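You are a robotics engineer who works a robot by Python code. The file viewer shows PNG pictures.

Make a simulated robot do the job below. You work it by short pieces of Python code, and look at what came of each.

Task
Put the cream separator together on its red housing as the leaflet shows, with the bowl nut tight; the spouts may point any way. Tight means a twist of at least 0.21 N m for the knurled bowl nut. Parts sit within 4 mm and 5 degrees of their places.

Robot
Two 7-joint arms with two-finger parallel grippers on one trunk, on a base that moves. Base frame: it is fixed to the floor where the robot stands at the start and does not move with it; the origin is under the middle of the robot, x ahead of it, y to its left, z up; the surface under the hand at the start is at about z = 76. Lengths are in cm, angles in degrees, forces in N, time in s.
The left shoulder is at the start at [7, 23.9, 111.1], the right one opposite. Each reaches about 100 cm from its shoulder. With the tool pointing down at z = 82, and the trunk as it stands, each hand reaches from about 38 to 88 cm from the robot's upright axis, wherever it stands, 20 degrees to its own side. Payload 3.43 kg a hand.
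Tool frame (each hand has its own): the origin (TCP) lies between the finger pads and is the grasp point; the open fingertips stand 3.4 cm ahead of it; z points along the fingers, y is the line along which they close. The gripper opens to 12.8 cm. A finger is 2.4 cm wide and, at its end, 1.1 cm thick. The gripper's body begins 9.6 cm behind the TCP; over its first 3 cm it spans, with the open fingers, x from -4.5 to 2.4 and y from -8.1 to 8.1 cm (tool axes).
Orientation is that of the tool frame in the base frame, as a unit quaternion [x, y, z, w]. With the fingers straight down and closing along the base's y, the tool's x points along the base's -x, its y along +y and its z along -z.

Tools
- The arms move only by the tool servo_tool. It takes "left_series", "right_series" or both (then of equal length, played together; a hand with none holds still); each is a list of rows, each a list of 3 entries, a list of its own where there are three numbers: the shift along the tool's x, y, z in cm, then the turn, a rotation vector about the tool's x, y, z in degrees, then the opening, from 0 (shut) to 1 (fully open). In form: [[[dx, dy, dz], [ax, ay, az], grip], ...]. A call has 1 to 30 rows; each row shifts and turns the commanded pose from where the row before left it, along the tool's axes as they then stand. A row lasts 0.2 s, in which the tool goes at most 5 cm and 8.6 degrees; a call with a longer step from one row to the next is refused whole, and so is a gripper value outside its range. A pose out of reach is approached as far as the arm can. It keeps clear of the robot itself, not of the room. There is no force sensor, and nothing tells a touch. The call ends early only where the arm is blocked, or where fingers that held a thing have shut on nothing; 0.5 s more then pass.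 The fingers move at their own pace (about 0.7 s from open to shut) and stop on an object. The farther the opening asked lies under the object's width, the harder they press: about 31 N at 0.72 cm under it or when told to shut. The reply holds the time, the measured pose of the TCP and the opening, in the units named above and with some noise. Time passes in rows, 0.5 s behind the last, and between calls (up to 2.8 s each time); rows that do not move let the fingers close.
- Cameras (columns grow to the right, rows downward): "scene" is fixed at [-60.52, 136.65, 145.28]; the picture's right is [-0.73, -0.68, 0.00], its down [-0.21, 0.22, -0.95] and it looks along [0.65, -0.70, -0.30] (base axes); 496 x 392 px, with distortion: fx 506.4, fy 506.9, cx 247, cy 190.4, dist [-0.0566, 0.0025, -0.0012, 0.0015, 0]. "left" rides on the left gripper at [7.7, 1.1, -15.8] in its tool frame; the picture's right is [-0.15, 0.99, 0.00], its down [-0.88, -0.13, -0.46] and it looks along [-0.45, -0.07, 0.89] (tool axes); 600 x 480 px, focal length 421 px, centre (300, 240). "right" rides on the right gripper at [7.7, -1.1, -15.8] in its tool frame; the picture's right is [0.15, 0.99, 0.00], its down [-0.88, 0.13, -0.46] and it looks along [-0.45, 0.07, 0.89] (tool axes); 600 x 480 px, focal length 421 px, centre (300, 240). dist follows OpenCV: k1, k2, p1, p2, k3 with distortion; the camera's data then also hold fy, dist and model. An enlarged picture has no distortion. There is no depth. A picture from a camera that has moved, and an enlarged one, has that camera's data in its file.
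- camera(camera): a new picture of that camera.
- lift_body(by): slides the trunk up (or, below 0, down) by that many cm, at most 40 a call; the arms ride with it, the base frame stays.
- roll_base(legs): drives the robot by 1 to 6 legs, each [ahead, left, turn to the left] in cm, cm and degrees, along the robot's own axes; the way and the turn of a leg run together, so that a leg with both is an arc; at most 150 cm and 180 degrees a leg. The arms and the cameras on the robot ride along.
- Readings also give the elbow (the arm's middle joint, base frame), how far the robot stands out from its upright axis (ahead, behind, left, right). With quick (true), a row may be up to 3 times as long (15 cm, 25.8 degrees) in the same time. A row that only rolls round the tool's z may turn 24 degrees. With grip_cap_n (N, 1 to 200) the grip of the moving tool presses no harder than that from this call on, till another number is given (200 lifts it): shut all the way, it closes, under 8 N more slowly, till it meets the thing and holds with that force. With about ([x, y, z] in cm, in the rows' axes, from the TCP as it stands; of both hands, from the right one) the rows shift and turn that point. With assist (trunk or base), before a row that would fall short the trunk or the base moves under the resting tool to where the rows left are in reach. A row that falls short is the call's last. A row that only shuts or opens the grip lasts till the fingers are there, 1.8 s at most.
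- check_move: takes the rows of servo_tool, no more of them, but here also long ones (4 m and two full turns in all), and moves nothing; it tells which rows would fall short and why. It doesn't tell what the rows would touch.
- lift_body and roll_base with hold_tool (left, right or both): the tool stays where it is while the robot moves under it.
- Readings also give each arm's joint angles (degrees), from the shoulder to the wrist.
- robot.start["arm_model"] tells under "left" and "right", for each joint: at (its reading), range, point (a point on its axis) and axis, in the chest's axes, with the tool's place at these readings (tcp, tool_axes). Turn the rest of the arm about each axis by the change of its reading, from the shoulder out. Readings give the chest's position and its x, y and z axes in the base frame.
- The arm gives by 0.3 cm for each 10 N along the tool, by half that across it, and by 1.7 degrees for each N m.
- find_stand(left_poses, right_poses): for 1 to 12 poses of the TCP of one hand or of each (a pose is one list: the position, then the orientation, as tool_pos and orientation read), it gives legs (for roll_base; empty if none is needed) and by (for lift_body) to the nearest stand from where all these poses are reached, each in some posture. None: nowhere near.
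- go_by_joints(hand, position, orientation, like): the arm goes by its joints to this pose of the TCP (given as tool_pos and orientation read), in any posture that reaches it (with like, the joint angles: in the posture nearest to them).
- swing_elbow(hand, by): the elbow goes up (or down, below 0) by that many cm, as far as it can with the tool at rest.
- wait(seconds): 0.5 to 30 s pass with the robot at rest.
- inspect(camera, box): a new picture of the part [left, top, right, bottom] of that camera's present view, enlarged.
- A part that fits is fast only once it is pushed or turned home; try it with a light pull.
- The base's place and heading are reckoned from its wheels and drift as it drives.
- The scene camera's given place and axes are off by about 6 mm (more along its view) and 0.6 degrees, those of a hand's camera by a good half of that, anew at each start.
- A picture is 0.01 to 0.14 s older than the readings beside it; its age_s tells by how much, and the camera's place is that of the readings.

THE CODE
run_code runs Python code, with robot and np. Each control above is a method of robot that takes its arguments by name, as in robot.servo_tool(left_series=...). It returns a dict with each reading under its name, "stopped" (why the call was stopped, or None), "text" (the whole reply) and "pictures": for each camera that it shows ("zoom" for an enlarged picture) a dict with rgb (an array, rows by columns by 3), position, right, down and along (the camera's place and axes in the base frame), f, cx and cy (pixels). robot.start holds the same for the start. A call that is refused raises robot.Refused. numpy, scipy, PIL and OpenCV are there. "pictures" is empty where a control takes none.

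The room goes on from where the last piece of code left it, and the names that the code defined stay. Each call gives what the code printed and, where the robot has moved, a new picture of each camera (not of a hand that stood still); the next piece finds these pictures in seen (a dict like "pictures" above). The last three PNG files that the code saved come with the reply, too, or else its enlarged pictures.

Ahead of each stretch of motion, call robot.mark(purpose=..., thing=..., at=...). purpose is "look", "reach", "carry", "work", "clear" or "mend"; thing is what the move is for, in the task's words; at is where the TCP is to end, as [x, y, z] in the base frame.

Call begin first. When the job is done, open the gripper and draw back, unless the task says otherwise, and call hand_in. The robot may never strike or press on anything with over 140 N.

Request:
begin()

```text
The code runs in /workdir/runs/start0.
t: 0.0
left_tool_pos: [44.48, 36.65, 113.69]
left_orientation: [-0.001, 1.0, -0.001, 0.0]
left_width: 12.78
left_joint angles: [-12.5, 130.5, 29.9, 115.1, 130.8, -83.9, 38.3]
left_elbow: [16.02, 55.57, 138.93]
right_tool_pos: [51.25, -9.84, 113.69]
right_orientation: [0.001, 1.0, 0.0, 0.0]
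right_width: 12.79
right_joint angles: [115.6, 28.3, -82.4, 103.3, -63.0, 103.0, -100.2]
right_elbow: [42.09, -41.15, 128.55]
trunk travel left (down, up): [-59.1, 34.9]
robot x, y, heading: [0.55, 0.02, -0.3]
stands out: [55.8, 29.9, 64.4, 48.2]
chest position: [0.28, 0.14, 111.01]
chest axes: [[1.0, 0.0, -0.0033], [0.0, 1.0, -0.0009], [0.0033, 0.0009, 1.0]]
at 0 s; pictures: scene, right, left
```

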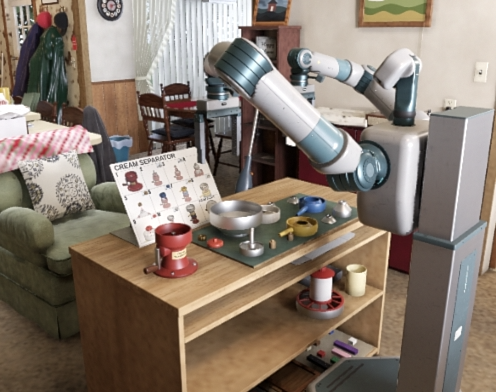

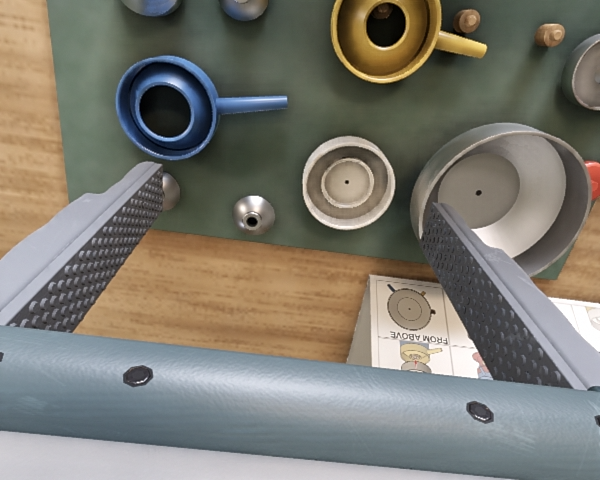

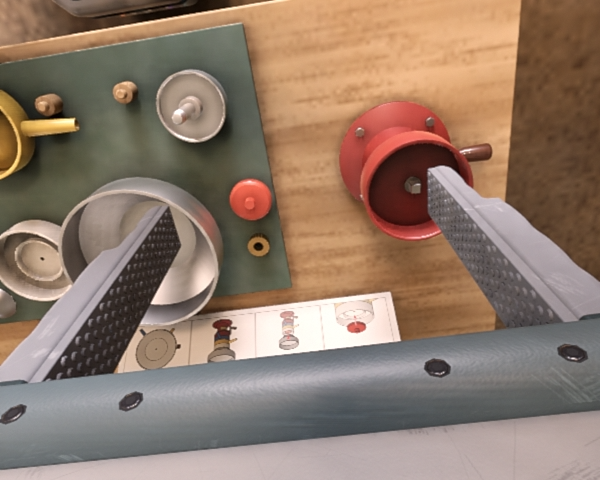

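```python
from PIL import Image
import json
def save(p,name,scale=1):
    im=Image.fromarray(np.array(p['rgb']).astype(np.uint8))
    if scale!=1: im=im.resize((int(im.width*scale),int(im.height*scale)),Image.LANCZOS)
    im.save(name)
r=robot.inspect(camera='scene',box=[105,140,225,250]); z=r['pictures']['zoom']; print(z['rgb'].shape,{k:v for k,v in z.items() if k!='rgb'}); save(z,'a.png')
r=robot.inspect(camera='scene',box=[190,180,370,280]); z=r['pictures']['zoom']; save(z,'b.png')
print(robot.start.keys())
print(robot.start['arm_model'])
```

```text
(388, 496, 3) {'position': array([-60.52, 136.65, 145.28]), 'right': array([-0.73  , -0.6835,  0.    ]), 'down': array([-0.208 ,  0.2222, -0.9526]), 'along': array([ 0.6511, -0.6953, -0.3043]), 'f': 1775.7, 'cx': 537.2, 'cy': 177.4, 'age_s': 0.053}
dict_keys(['stopped', 'text', 't', 'left_tool_pos', 'left_orientation', 'left_width', 'left_joint angles', 'left_elbow', 'right_tool_pos', 'right_orientation', 'right_width', 'right_joint angles', 'right_elbow', 'trunk travel left (down, up)', 'robot x, y, heading', 'stands out', 'chest position', 'chest axes', 'pictures', 'arm_model'])
{'left': {'at': [-12.48, 130.52, 29.87, 115.12, 130.84, -83.88, 38.32], 'range': [[-66.0, 170.0], [-23.0, 147.0], [-147.0, 147.0], [2.0, 144.0], [-164.0, 164.0], [-115.0, 115.0], [-172.0, 172.0]], 'point': [[6.63, 16.23, 0.07], [6.63, 23.85, 0.08], [8.41, 33.61, 8.25], [15.58, 55.33, 27.91], [25.69, 50.5, 28.94], [43.58, 36.41, 26.6], [43.61, 36.41, 21.1]], 'axis': [[0.0, -1.0, -0.0009], [0.9771, 0.0002, -0.2128], [-0.1383, -0.7596, -0.6355], [0.3463, 0.5641, -0.7496], [-0.7814, 0.6156, 0.1023], [-0.6192, -0.7852, -0.0046], [-0.0063, -0.0009, 1.0]], 'slides': [False, False, False, False, False, False, False], 'tcp': [43.73, 36.43, 3.0], 'tool_axes':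 [[-1.0, -0.0011, -0.0063], [-0.0011, 1.0, 0.0009], [0.0063, 0.0009, -1.0]]}, 'right': {'at': [115.64, 28.28, -82.43, 103.33, -62.97, 103.0, -100.24], 'range': [[-66.0, 170.0], [-23.0, 147.0], [-147.0, 147.0], [2.0, 144.0], [-164.0, 164.0], [-115.0, 115.0], [-172.0, 172.0]], 'point': [[6.63, -16.43, 0.04], [6.63, -24.04, 0.04], [16.82, -30.14, 4.96], [41.78, -41.51, 17.52], [46.43, -32.03, 21.42], [50.38, -10.09, 26.62], [50.42, -10.09, 21.12]], 'axis': [[0.0, -1.0, -0.0009], [0.4358, 0.0008, -0.9001], [0.7926, -0.4742, 0.3833], [-0.4882, -0.1168, 0.8649], [0.1727, 0.9585, 0.2269], [-0.9839, 0.1787, -0.0057], [0.0059, 0.0009, -1.0]], 'slides': [False, False, False, False, False, False, False], 'tcp': [50.52, -10.07, 3.02], 'tool_axes': [[-1.0, 0.0008, -0.0059], [0.0008, 1.0, 0.0009], [0.0059, 0.0009, -1.0]]}}
at 0 s; pictures: a.png, b.png
```

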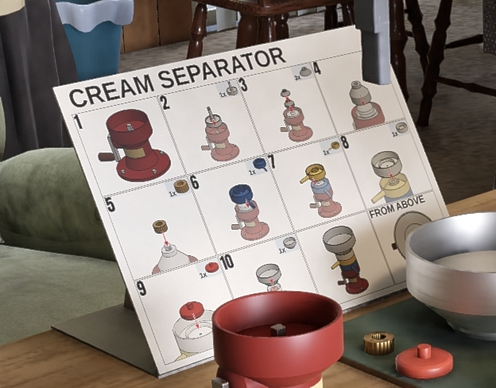

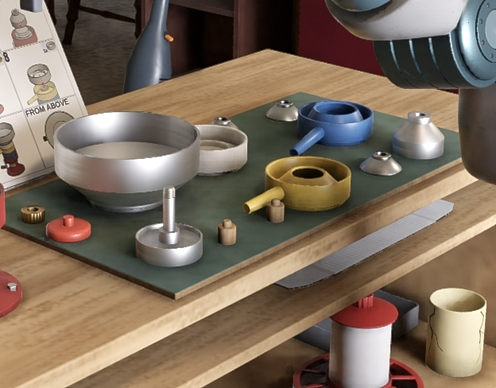

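```python
def zoom(cam,box,name=None,scale=2):
    r=robot.inspect(camera=cam,box=box); z=r['pictures']['zoom']
    if name: save(z,name,scale)
    return z
zoom('scene',[115,155,175,200],'a.png',2.4)
zoom('scene',[158,145,218,190],'b.png',2.4)
zoom('scene',[125,183,185,228],'c.png',2.4)
```

```text
at 0 s; pictures: a.png, b.png, c.png
```

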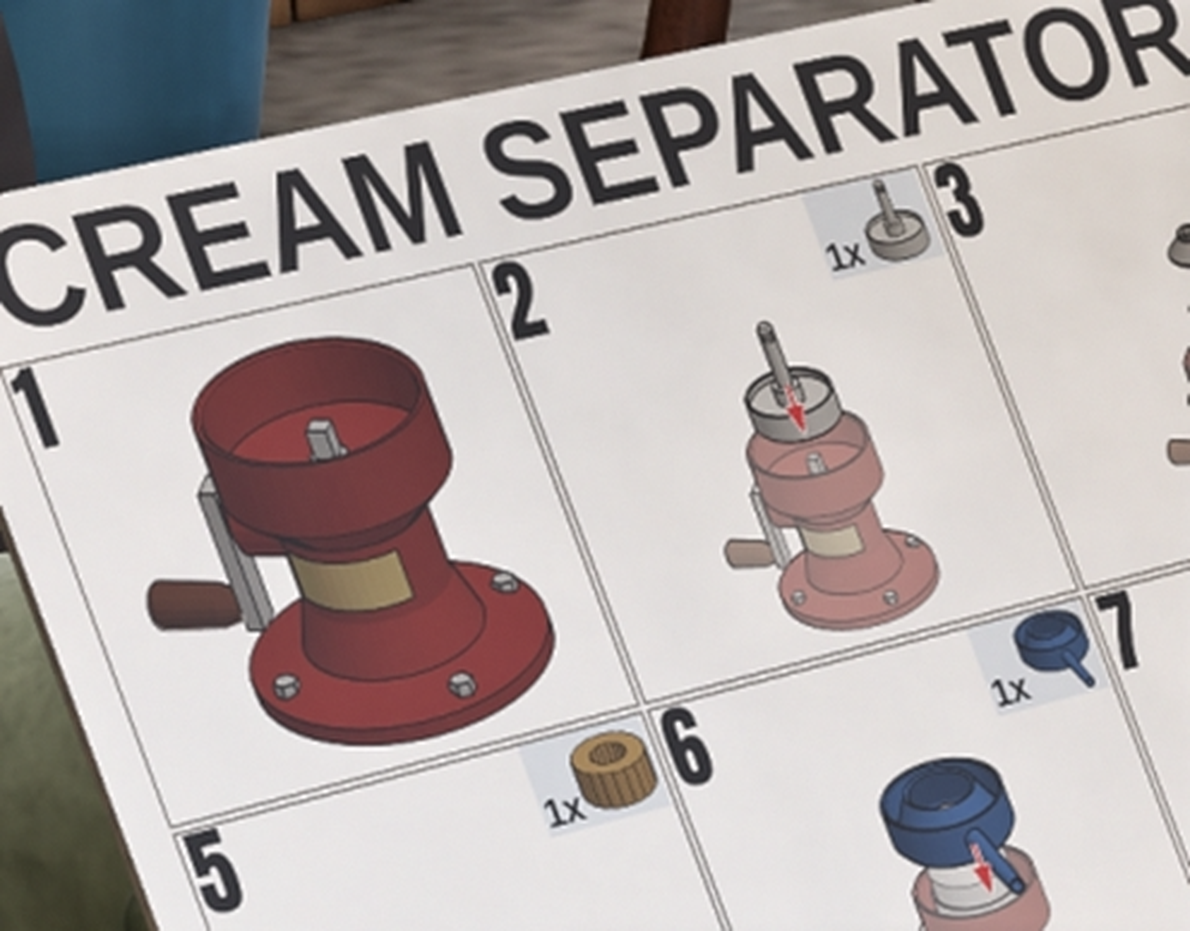

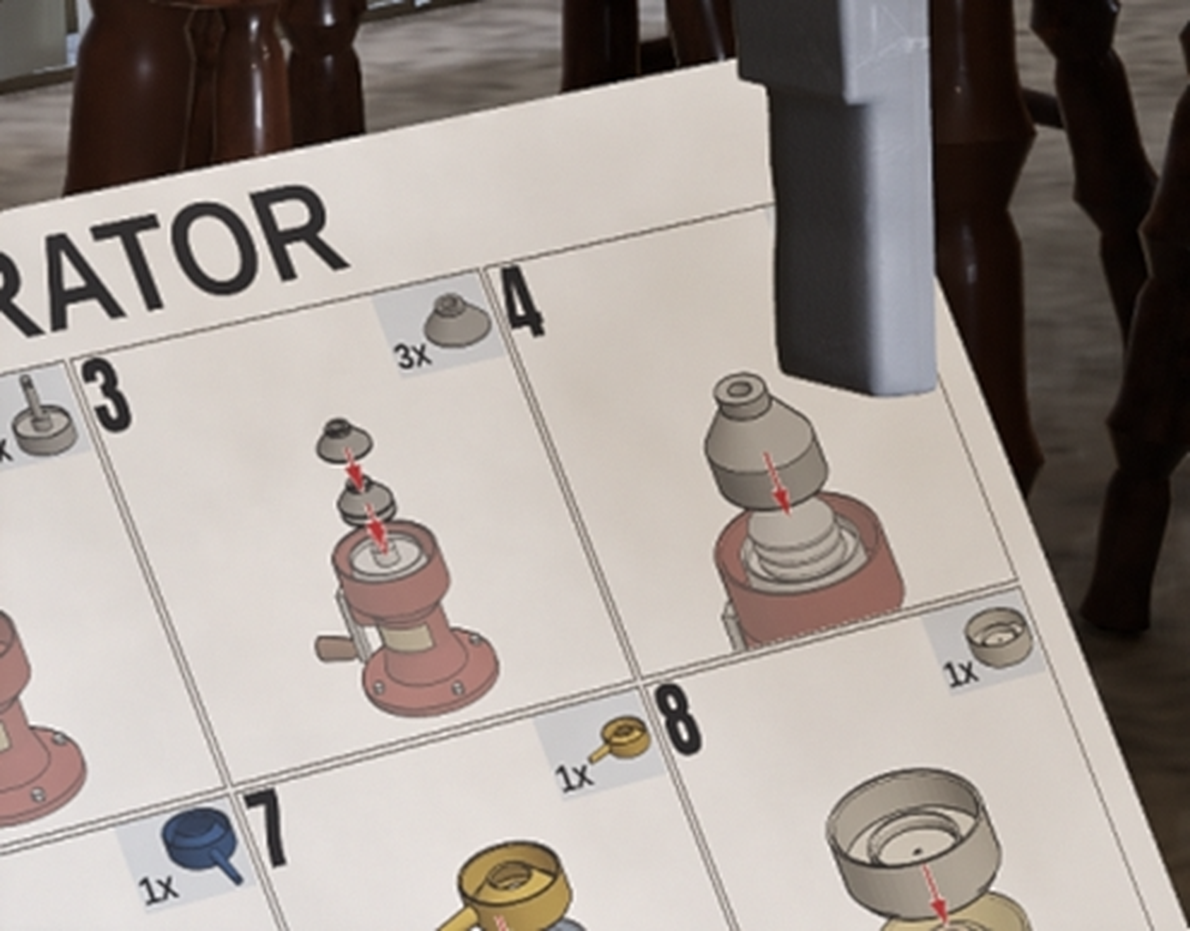

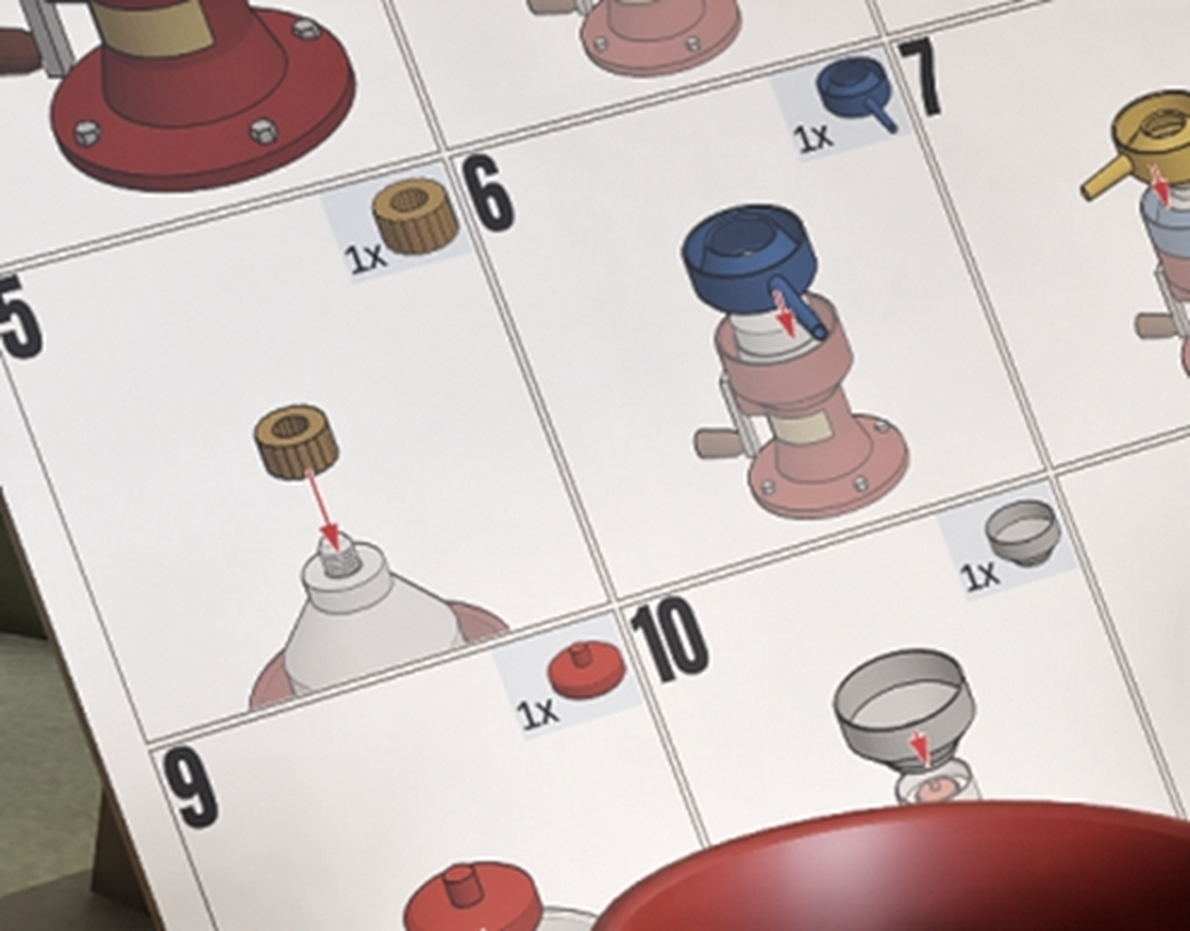

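```python
zoom('scene',[162,175,222,222],'a.png',2.4)
zoom('left',[250,280,410,370],'b.png',2)
zoom('left',[120,290,270,390],'c.png',2)
```

```text
at 0 s; pictures: a.png, b.png, c.png
```

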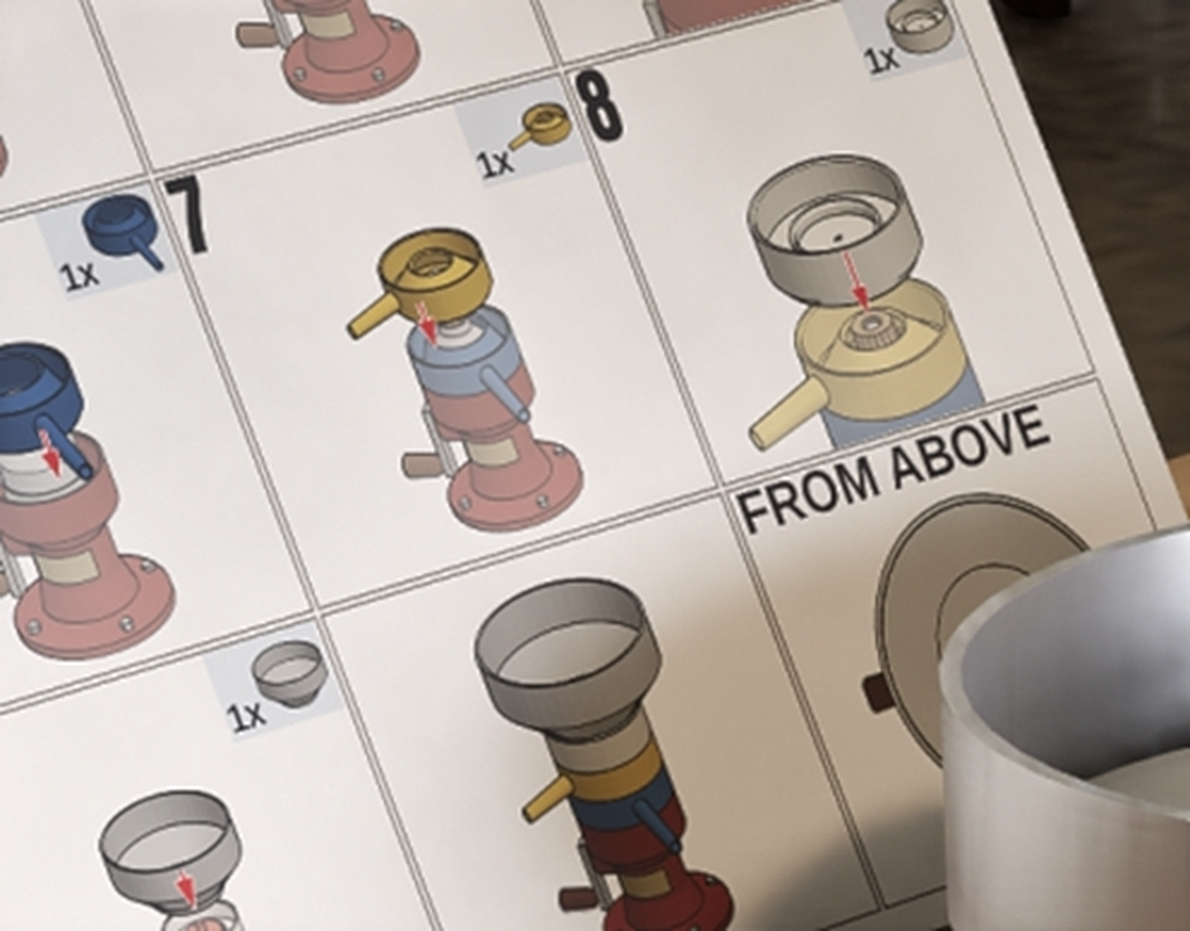

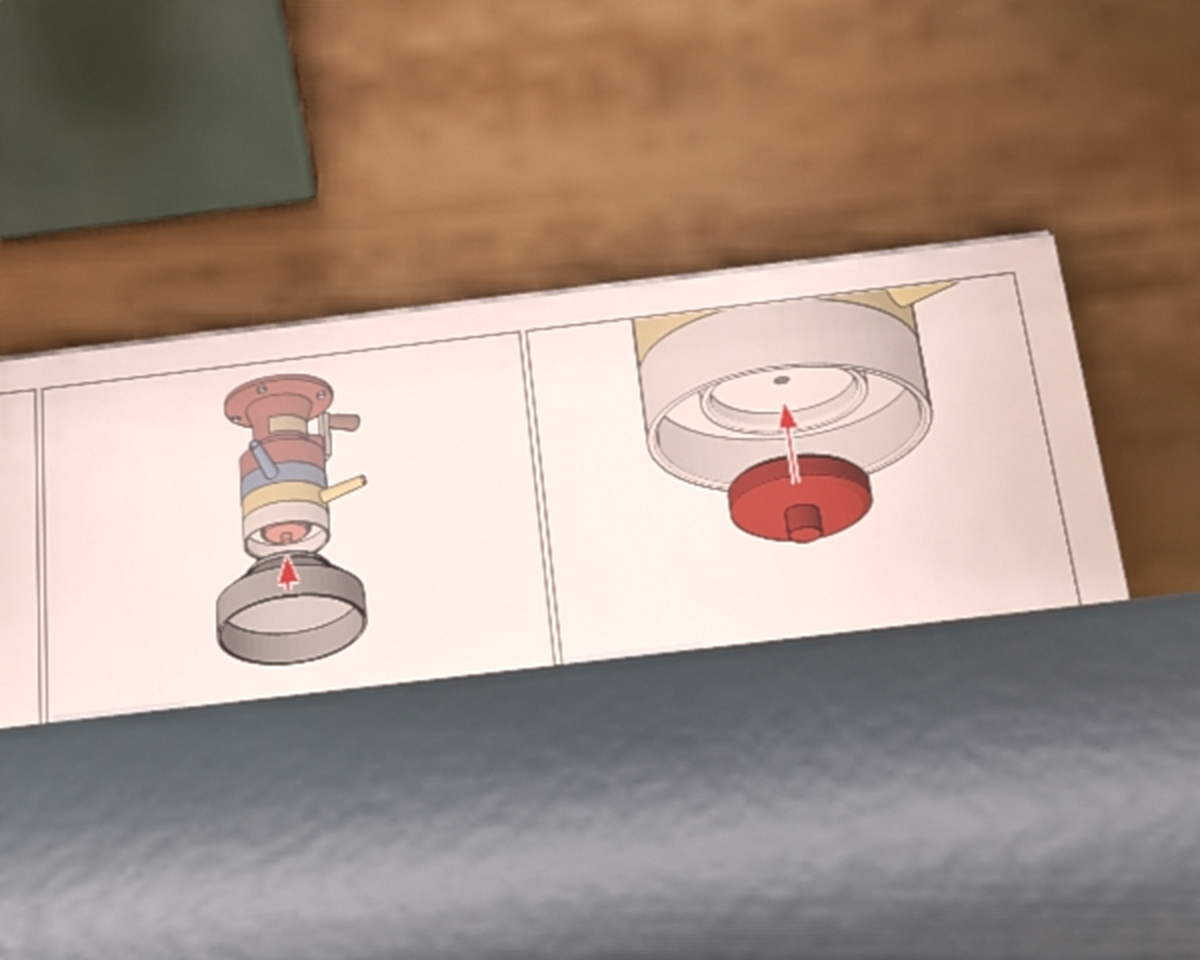

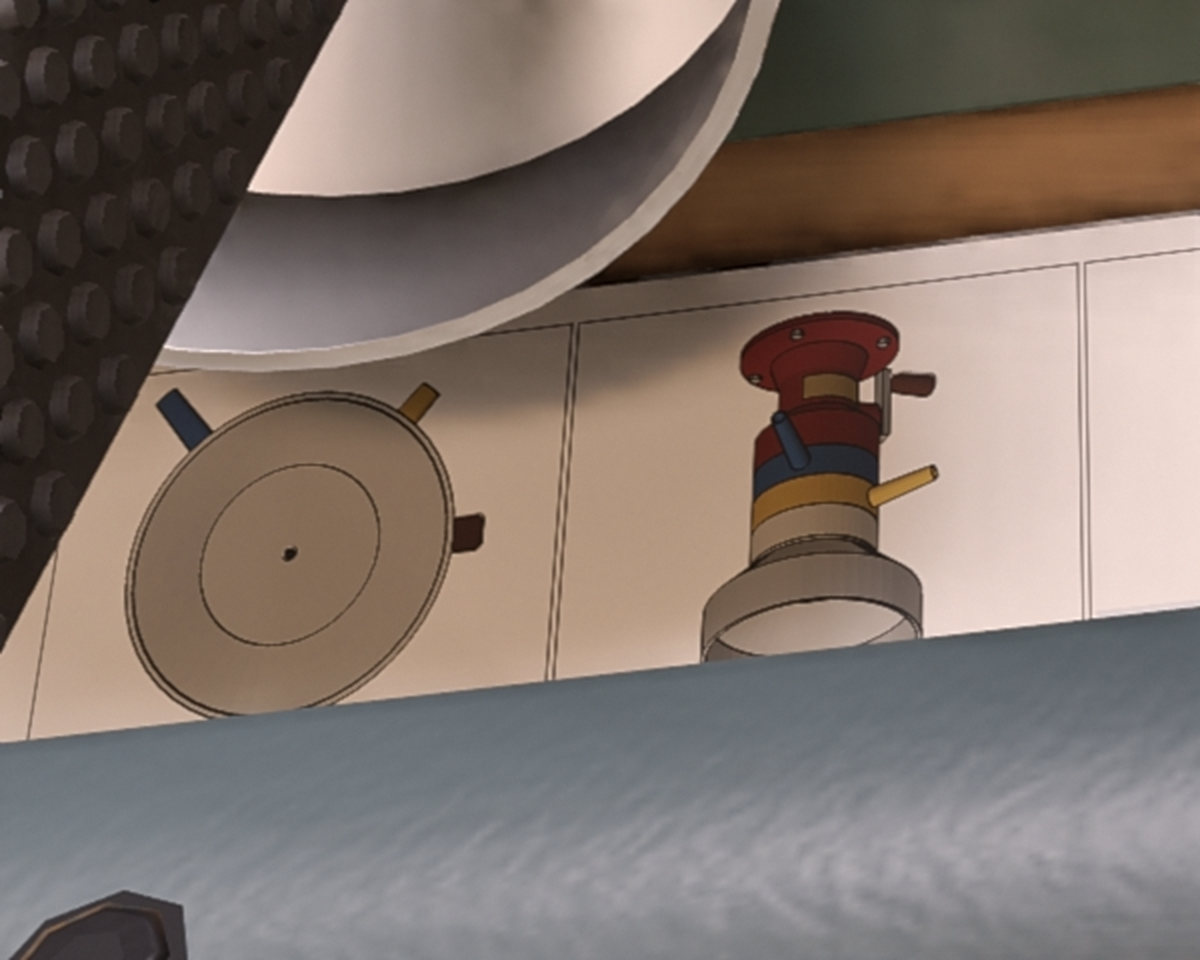

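```python
zoom('scene',[190,200,273,266],'a.png',2.4)
zoom('scene',[255,185,335,250],'b.png',2.4)
zoom('scene',[130,215,215,285],'c.png',2.4)
```

```text
at 0 s; pictures: a.png, b.png, c.png
```

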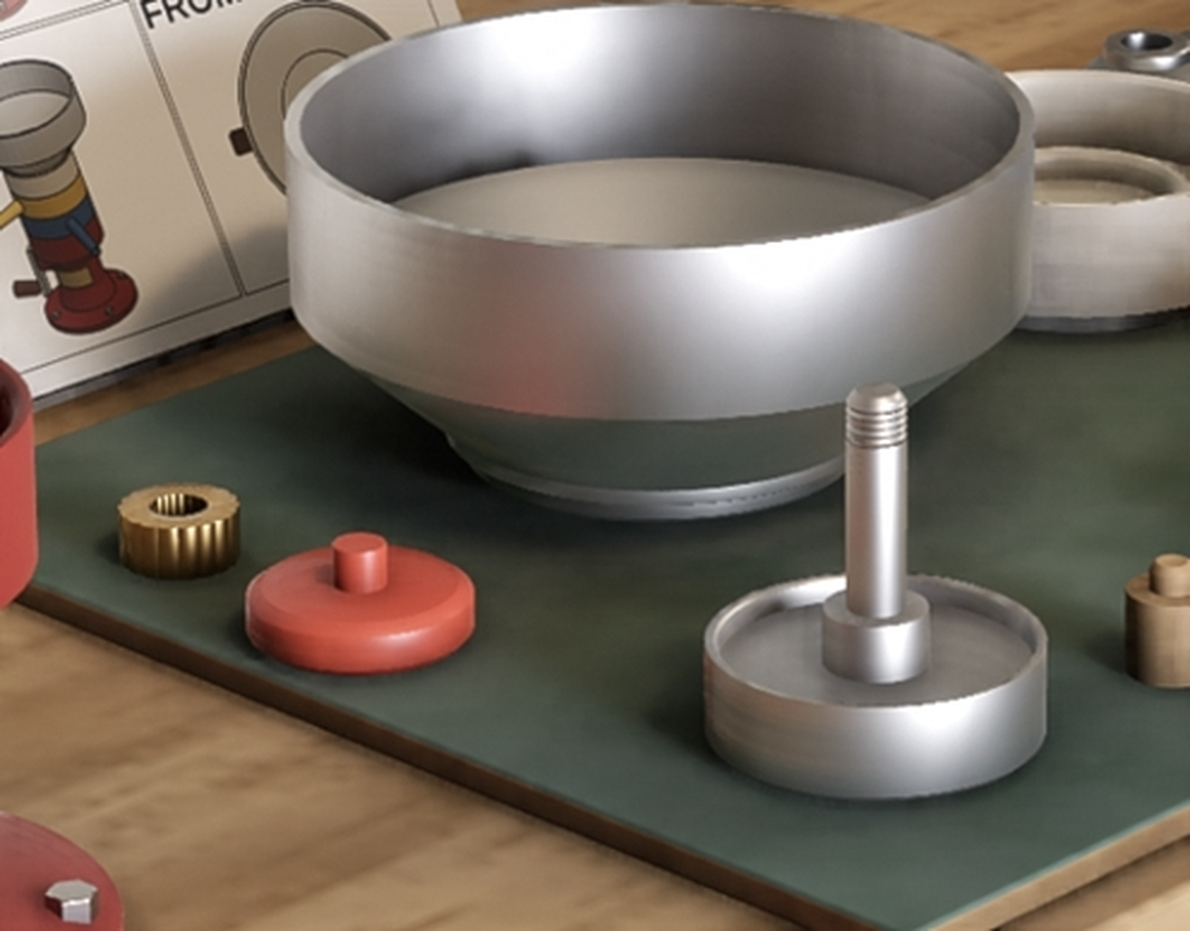

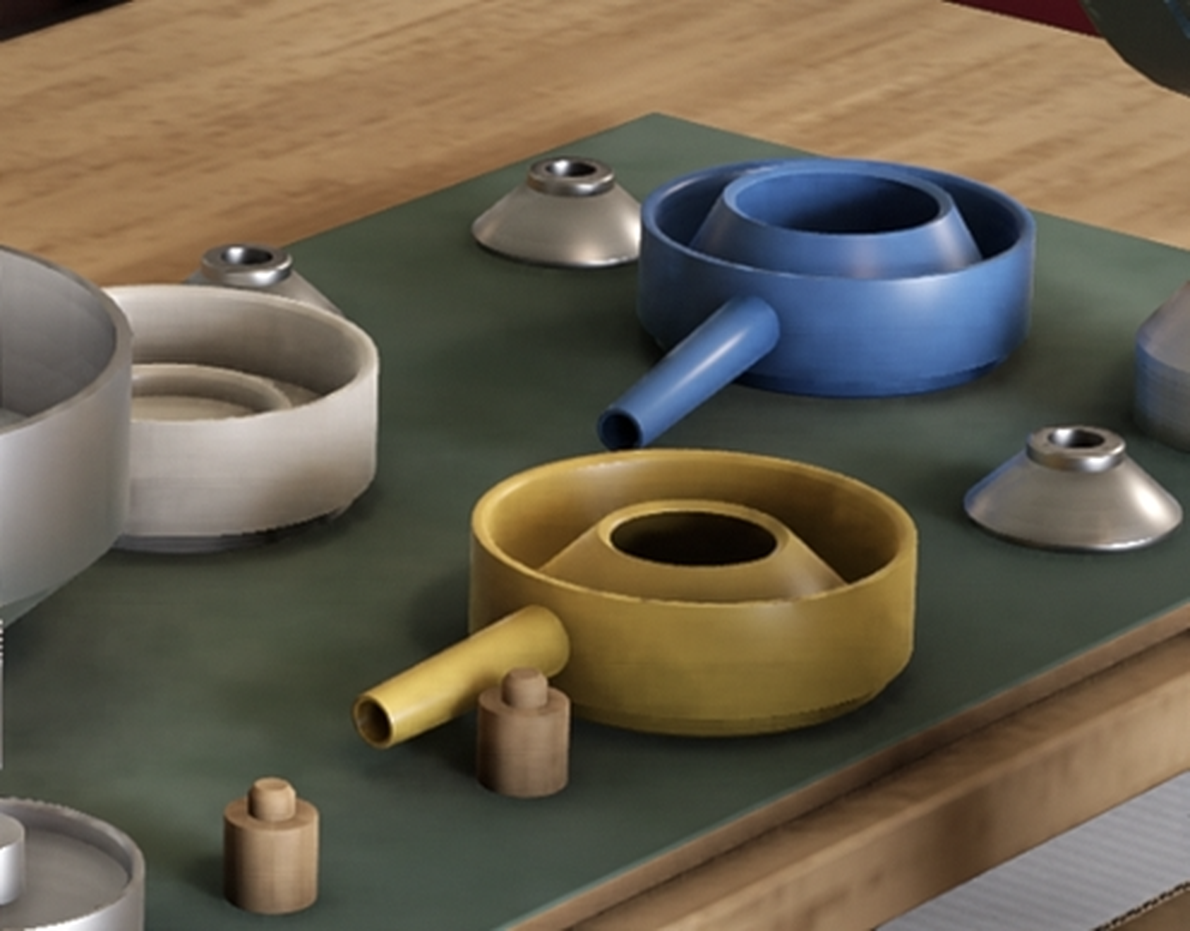

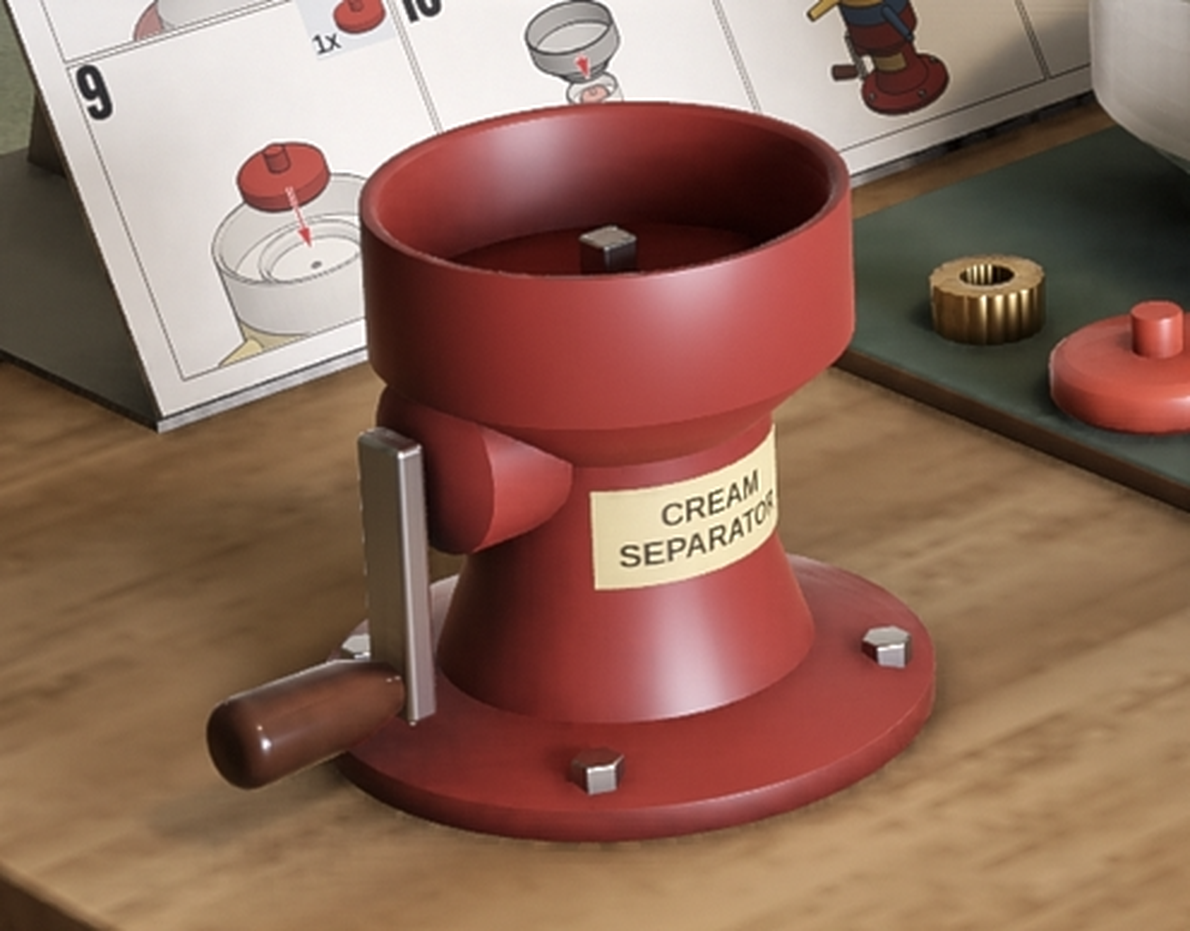

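```python
zoom('scene',[300,185,365,235],'a.png',2.4)
zoom('right',[320,0,500,140],'b.png',2)
zoom('left',[340,100,500,250],'c.png',2)
```

```text
at 0 s; pictures: a.png, b.png, c.png
```

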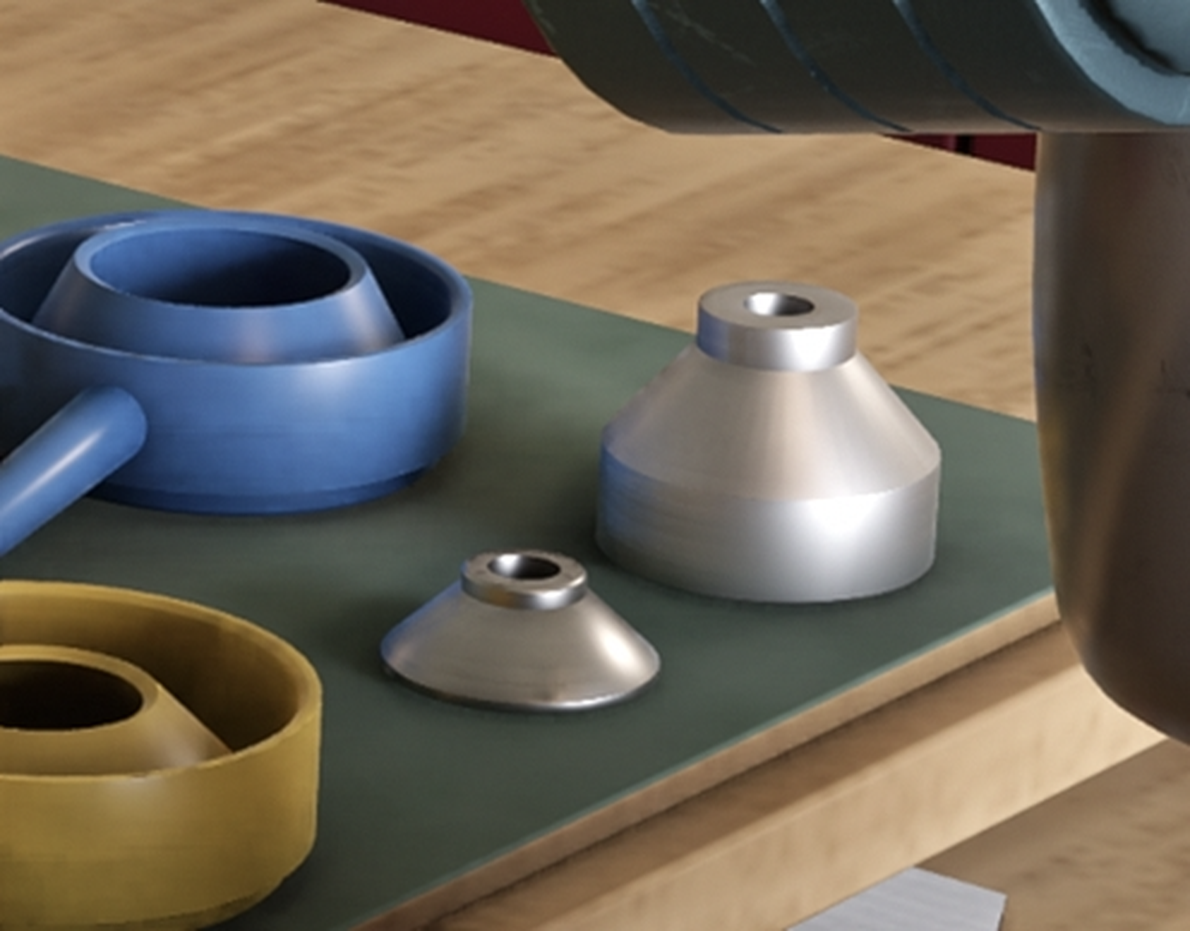

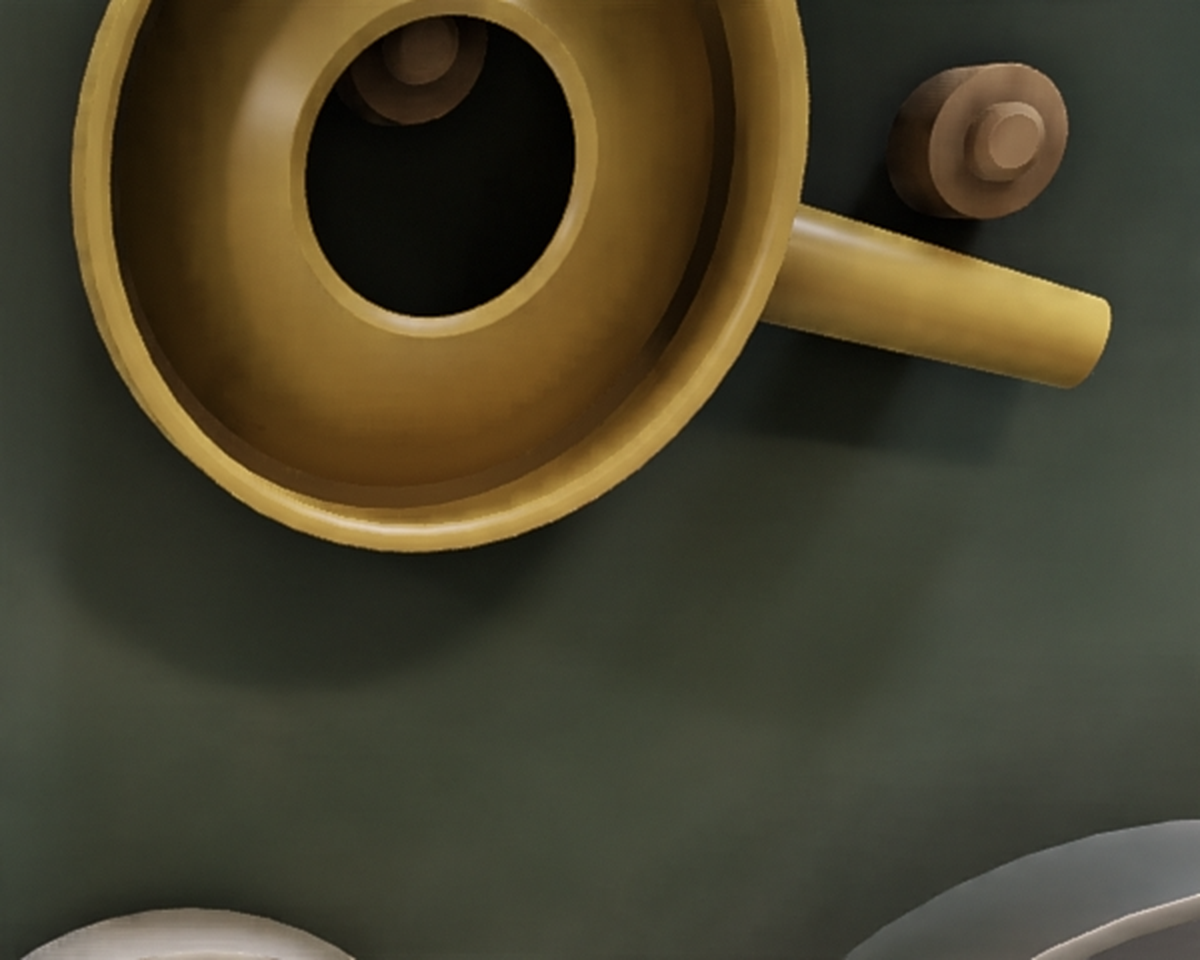

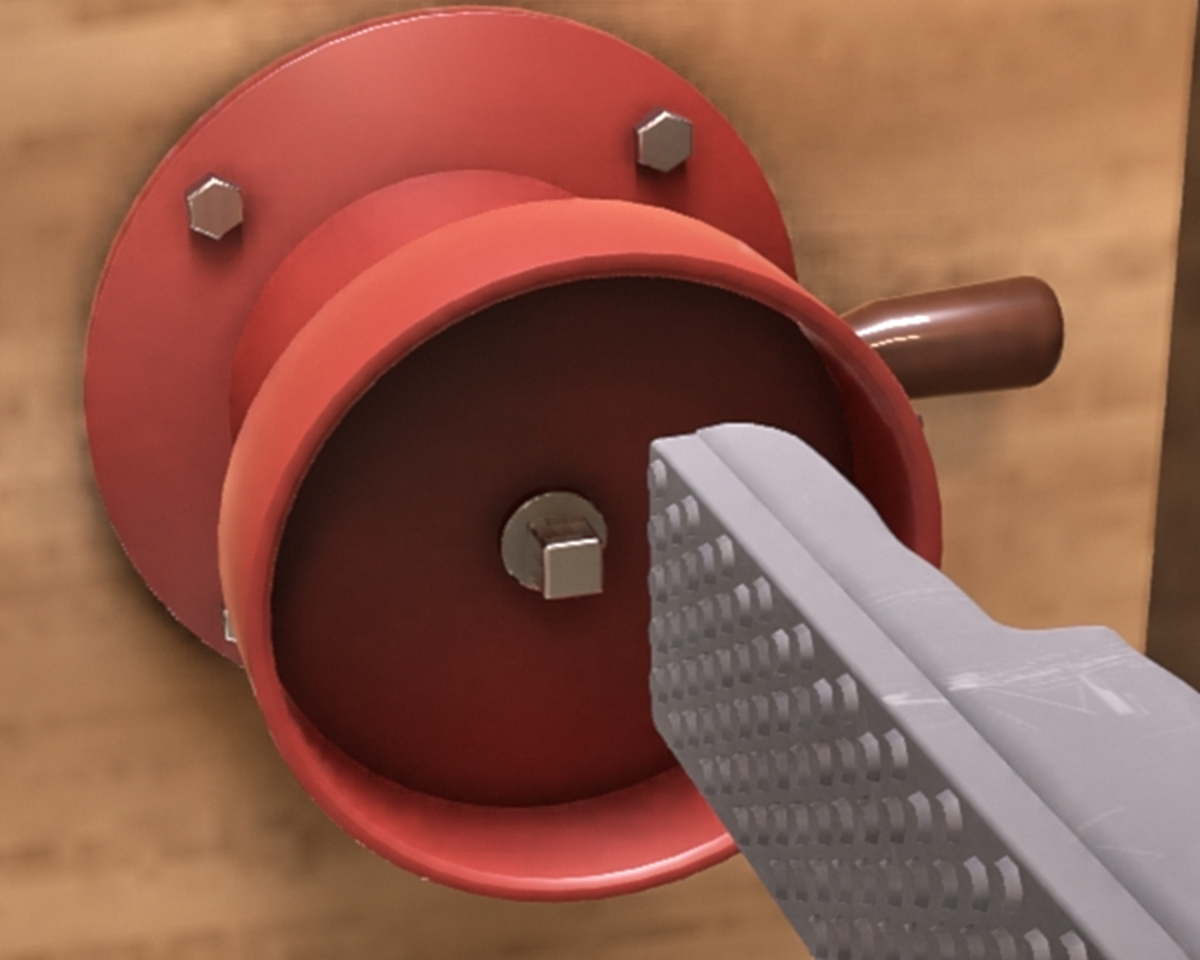

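```python
zoom('right',[100,0,300,160],'a.png',2)
zoom('right',[210,120,410,280],'b.png',2)
zoom('left',[100,50,320,270],'c.png',2)
```

```text
at 0 s; pictures: a.png, b.png, c.png
```

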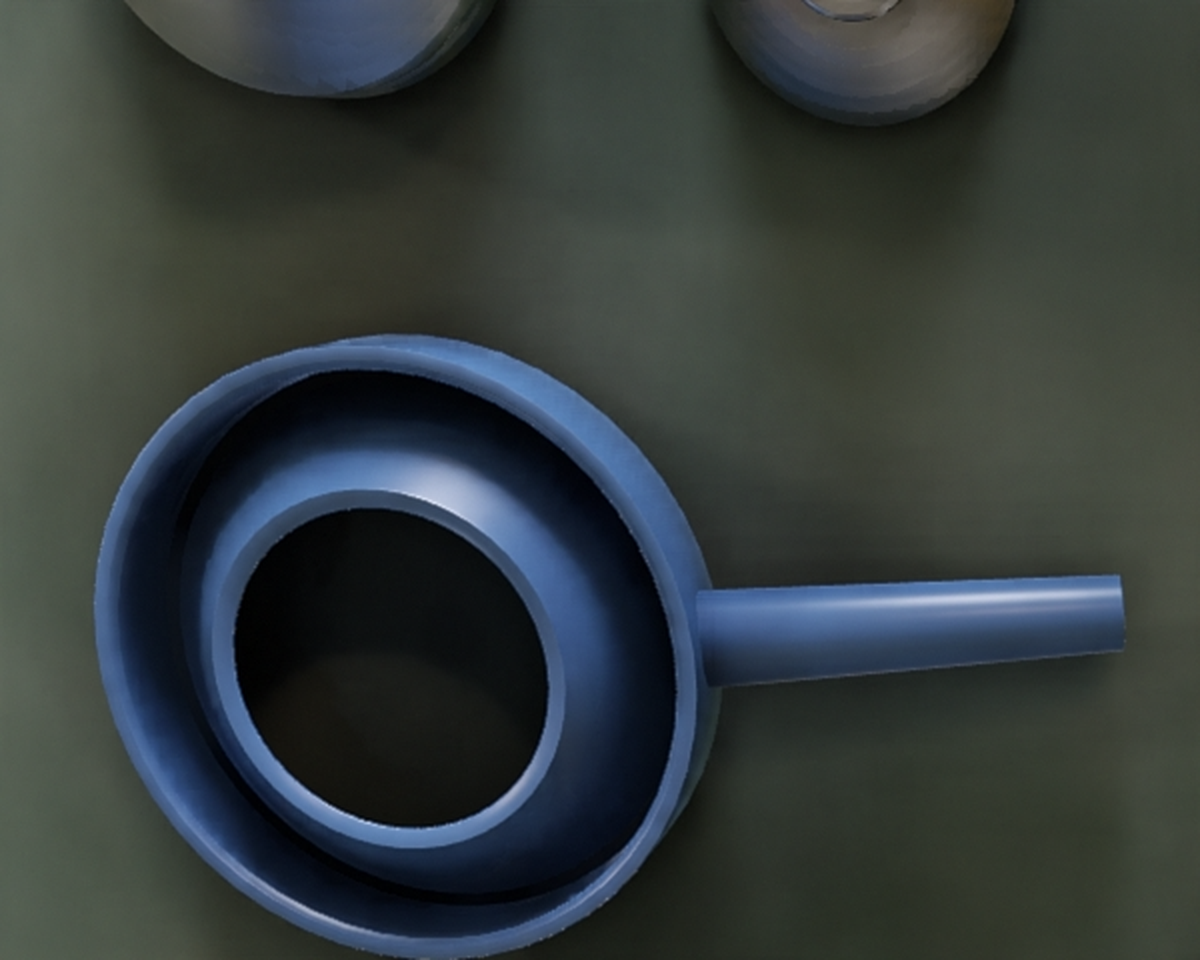

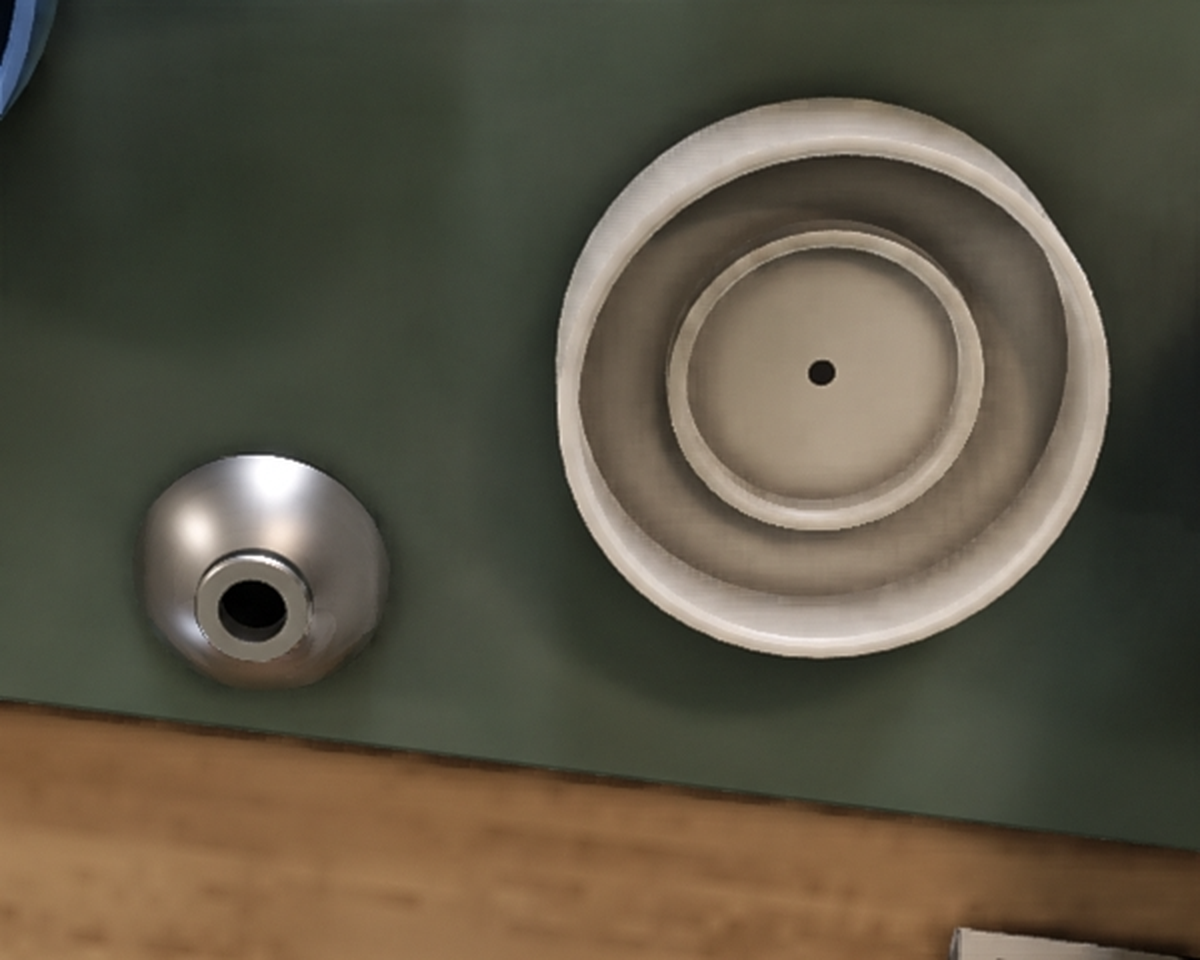

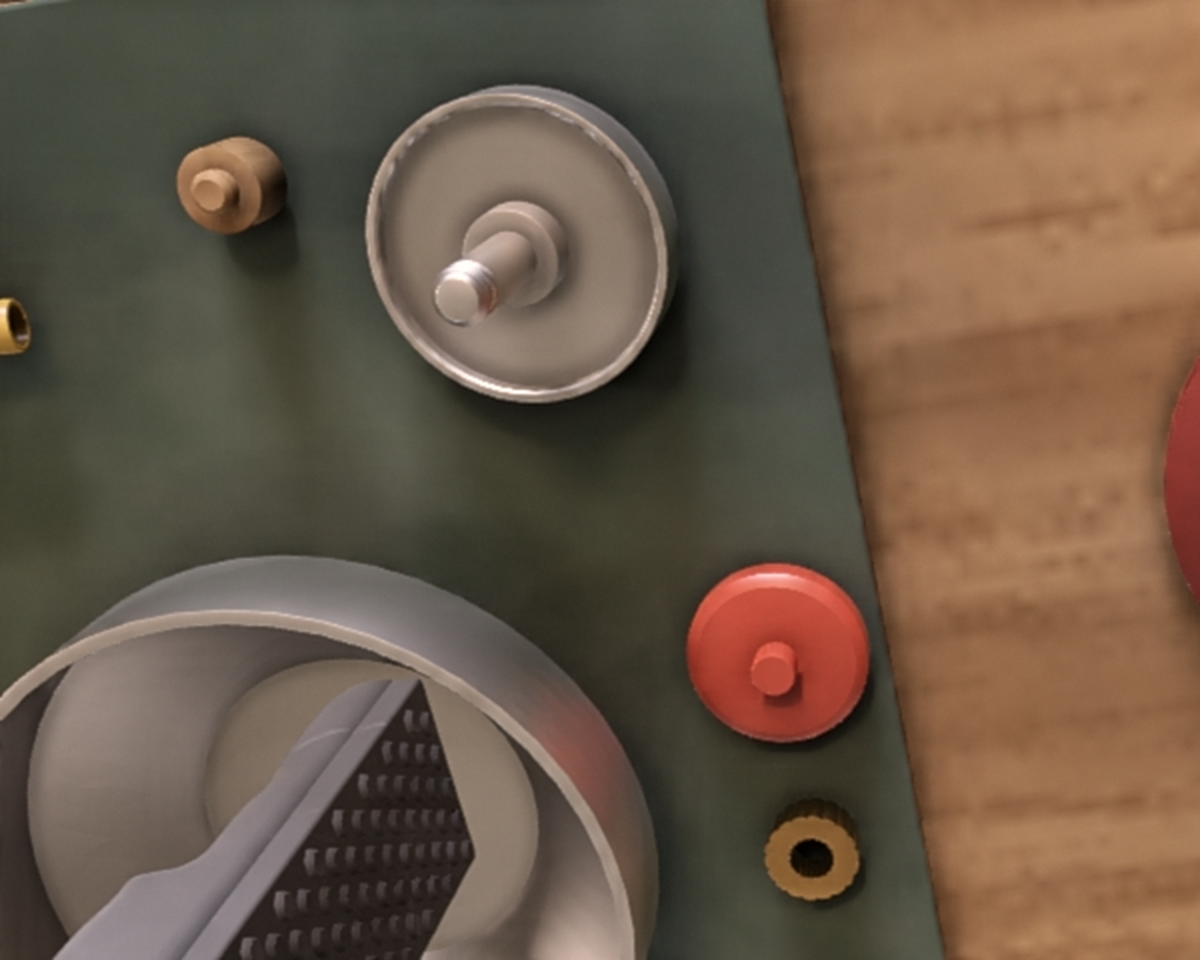

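```python
from scipy.spatial.transform import Rotation as Rot
from scipy.optimize import least_squares
import cv2, time
def ray(p,u,v):
    d=np.array(p['along'])+np.array(p['right'])*(u-p['cx'])/p['f']+np.array(p['down'])*(v-p['cy'])/p.get('fy',p['f'])
    return np.array(p['position'],float),d/np.linalg.norm(d)
def rs(p,u,v,s): return ray(p,(u+0.5)/s-0.5,(v+0.5)/s-0.5)
def hit(r,z): o,d=r; return o+d*(z-o[2])/d[2]
def tri(*rays):
    A=np.zeros((3,3));b=np.zeros(3)
    for o,d in rays:
        M=np.eye(3)-np.outer(d,d);A+=M;b+=M@o
    X=np.linalg.solve(A,b)
    return X,[float(np.linalg.norm(np.cross(X-o,d))) for o,d in rays]
def proj(p,X):
    D=np.atleast_2d(X)-np.array(p['position'])
    z=D@np.array(p['along'])
    return np.stack([p['cx']+p['f']*(D@np.array(p['right']))/z,p['cy']+p.get('fy',p['f'])*(D@np.array(p['down']))/z],1)
np.set_printoptions(precision=3,suppress=True,linewidth=160)
Z={}
Z['s_h']=zoom('scene',[130,215,215,285]);Z['s_a']=zoom('scene',[190,200,273,266]);Z['s_b']=zoom('scene',[255,185,335,250]);Z['s_c']=zoom('scene',[300,185,365,235])
Z['l_h']=zoom('left',[340,100,500,250]);Z['l_a']=zoom('left',[100,50,320,270])
Z['r_y']=zoom('right',[320,0,500,140]);Z['r_b']=zoom('right',[100,0,300,160]);Z['r_c']=zoom('right',[210,120,410,280])
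for n,a,b in [('stub',('s_h',608,235),('l_h',573,569)),('spindle',('s_a',877,390),('l_a',459,298)),('nut',('s_a',180,502),('l_a',812,857)),('float',('s_a',360,543),('l_a',772,675)),('peg1',('s_b',272,785),('l_a',210,193)),('peg2',('s_b',525,675),('r_y',1014,141)),('yellow',('s_b',694,535),('r_y',442,166)),('blue',('s_b',838,200),('r_b',391,668)),('disc',('s_b',246,258),('r_c',252,610)),('bolt',('s_h',597,760),('l_h',665,143)),('bolt2',('s_h',887,636),('l_h',215,210))]:
    print(n,*tri(rs(Z[a[0]],a[1],a[2],2.4),rs(Z[b[0]],b[1],b[2],2)))
for k in ['left','right','scene']: print({a:b for a,b in robot.start['pictures'][k].items() if a!='rgb'})
print({a:b for a,b in Z['l_h'].items() if a!='rgb'},Z['l_h']['rgb'].shape)
Image.new('RGB',(8,8)).save('a.png')
```

```text
stub [54.102 47.83  86.163] [0.4363348489351782, 0.4363348489352034]
spindle [43.651 23.494 83.368] [0.1364104174281412, 0.13641041742814675]
nut [63.718 27.656 76.173] [0.3621587923093653, 0.3621587923093677]
float [56.901 27.842 77.073] [0.304875162808275, 0.3048751628082921]
peg1 [40.91  15.816 77.447] [0.03760894288237433, 0.037608942882390764]
peg2 [40.369  7.161 77.829] [0.16057110847744155, 0.16057110847745773]
yellow [42.148 -2.023 78.363] [0.09084184333819574, 0.09084184333820833]
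blue [ 54.8   -25.566  78.575] [0.03416865977812677, 0.03416865977811011]
disc [ 68.053 -14.433  76.65 ] [0.4125445675871786, 0.41254456758712427]
bolt [49.7   52.254 75.839] [0.39124116917659324, 0.3912411691766033]
bolt2 [49.77  43.451 75.744] [0.3511905521319531, 0.35119055213196654]
{'position': array([ 36.82,  37.96, 129.71]), 'right': array([ 0.146,  0.989, -0.   ]), 'down': array([ 0.881, -0.13 ,  0.455]), 'along': array([ 0.45 , -0.067, -0.89 ]), 'f': 420.9, 'cx': 300.0, 'cy': 240.0, 'age_s': 0.024}
{'position': array([ 43.5 , -11.06, 129.44]), 'right': array([-0.145,  0.989, -0.003]), 'down': array([0.88 , 0.131, 0.456]), 'along': array([ 0.452,  0.064, -0.89 ]), 'f': 420.9, 'cx': 300.0, 'cy': 240.0, 'age_s': 0.03}
{'position': array([-60.52, 136.65, 145.28]), 'right': array([-0.73 , -0.683,  0.   ]), 'down': array([-0.208,  0.222, -0.953]), 'along': array([ 0.651, -0.695, -0.304]), 'f': 506.4, 'cx': 247.0, 'cy': 190.4, 'fy': 506.9, 'dist': array([-0.057,  0.003, -0.001,  0.002,  0.   ]), 'model': 'radial', 'age_s': 0.053}
{'position': array([ 36.82,  37.96, 129.71]), 'right': array([ 0.146,  0.989, -0.   ]), 'down': array([ 0.881, -0.13 ,  0.455]), 'along': array([ 0.45 , -0.067, -0.89 ]), 'f': 1347.0, 'cx': -84.0, 'cy': 448.0, 'age_s': 0.024} (480, 600, 3)
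at 0 s; pictures: a.png
```

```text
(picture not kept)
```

```python
def rs(p,u,v,s): return ray(p,(u+0.5)/s,(v+0.5)/s)
Z['l_b']=zoom('left',[0,60,150,180],'a.png')
Z['r_p']=zoom('right',[450,0,600,120],'b.png')
Z['l_t']=zoom('left',[0,160,230,344],'c.png')
Z['r_t']=zoom('right',[390,115,600,283])
Z['r_d']=zoom('right',[130,150,230,230])
```

```text
at 0 s; pictures: a.png, b.png, c.png
```

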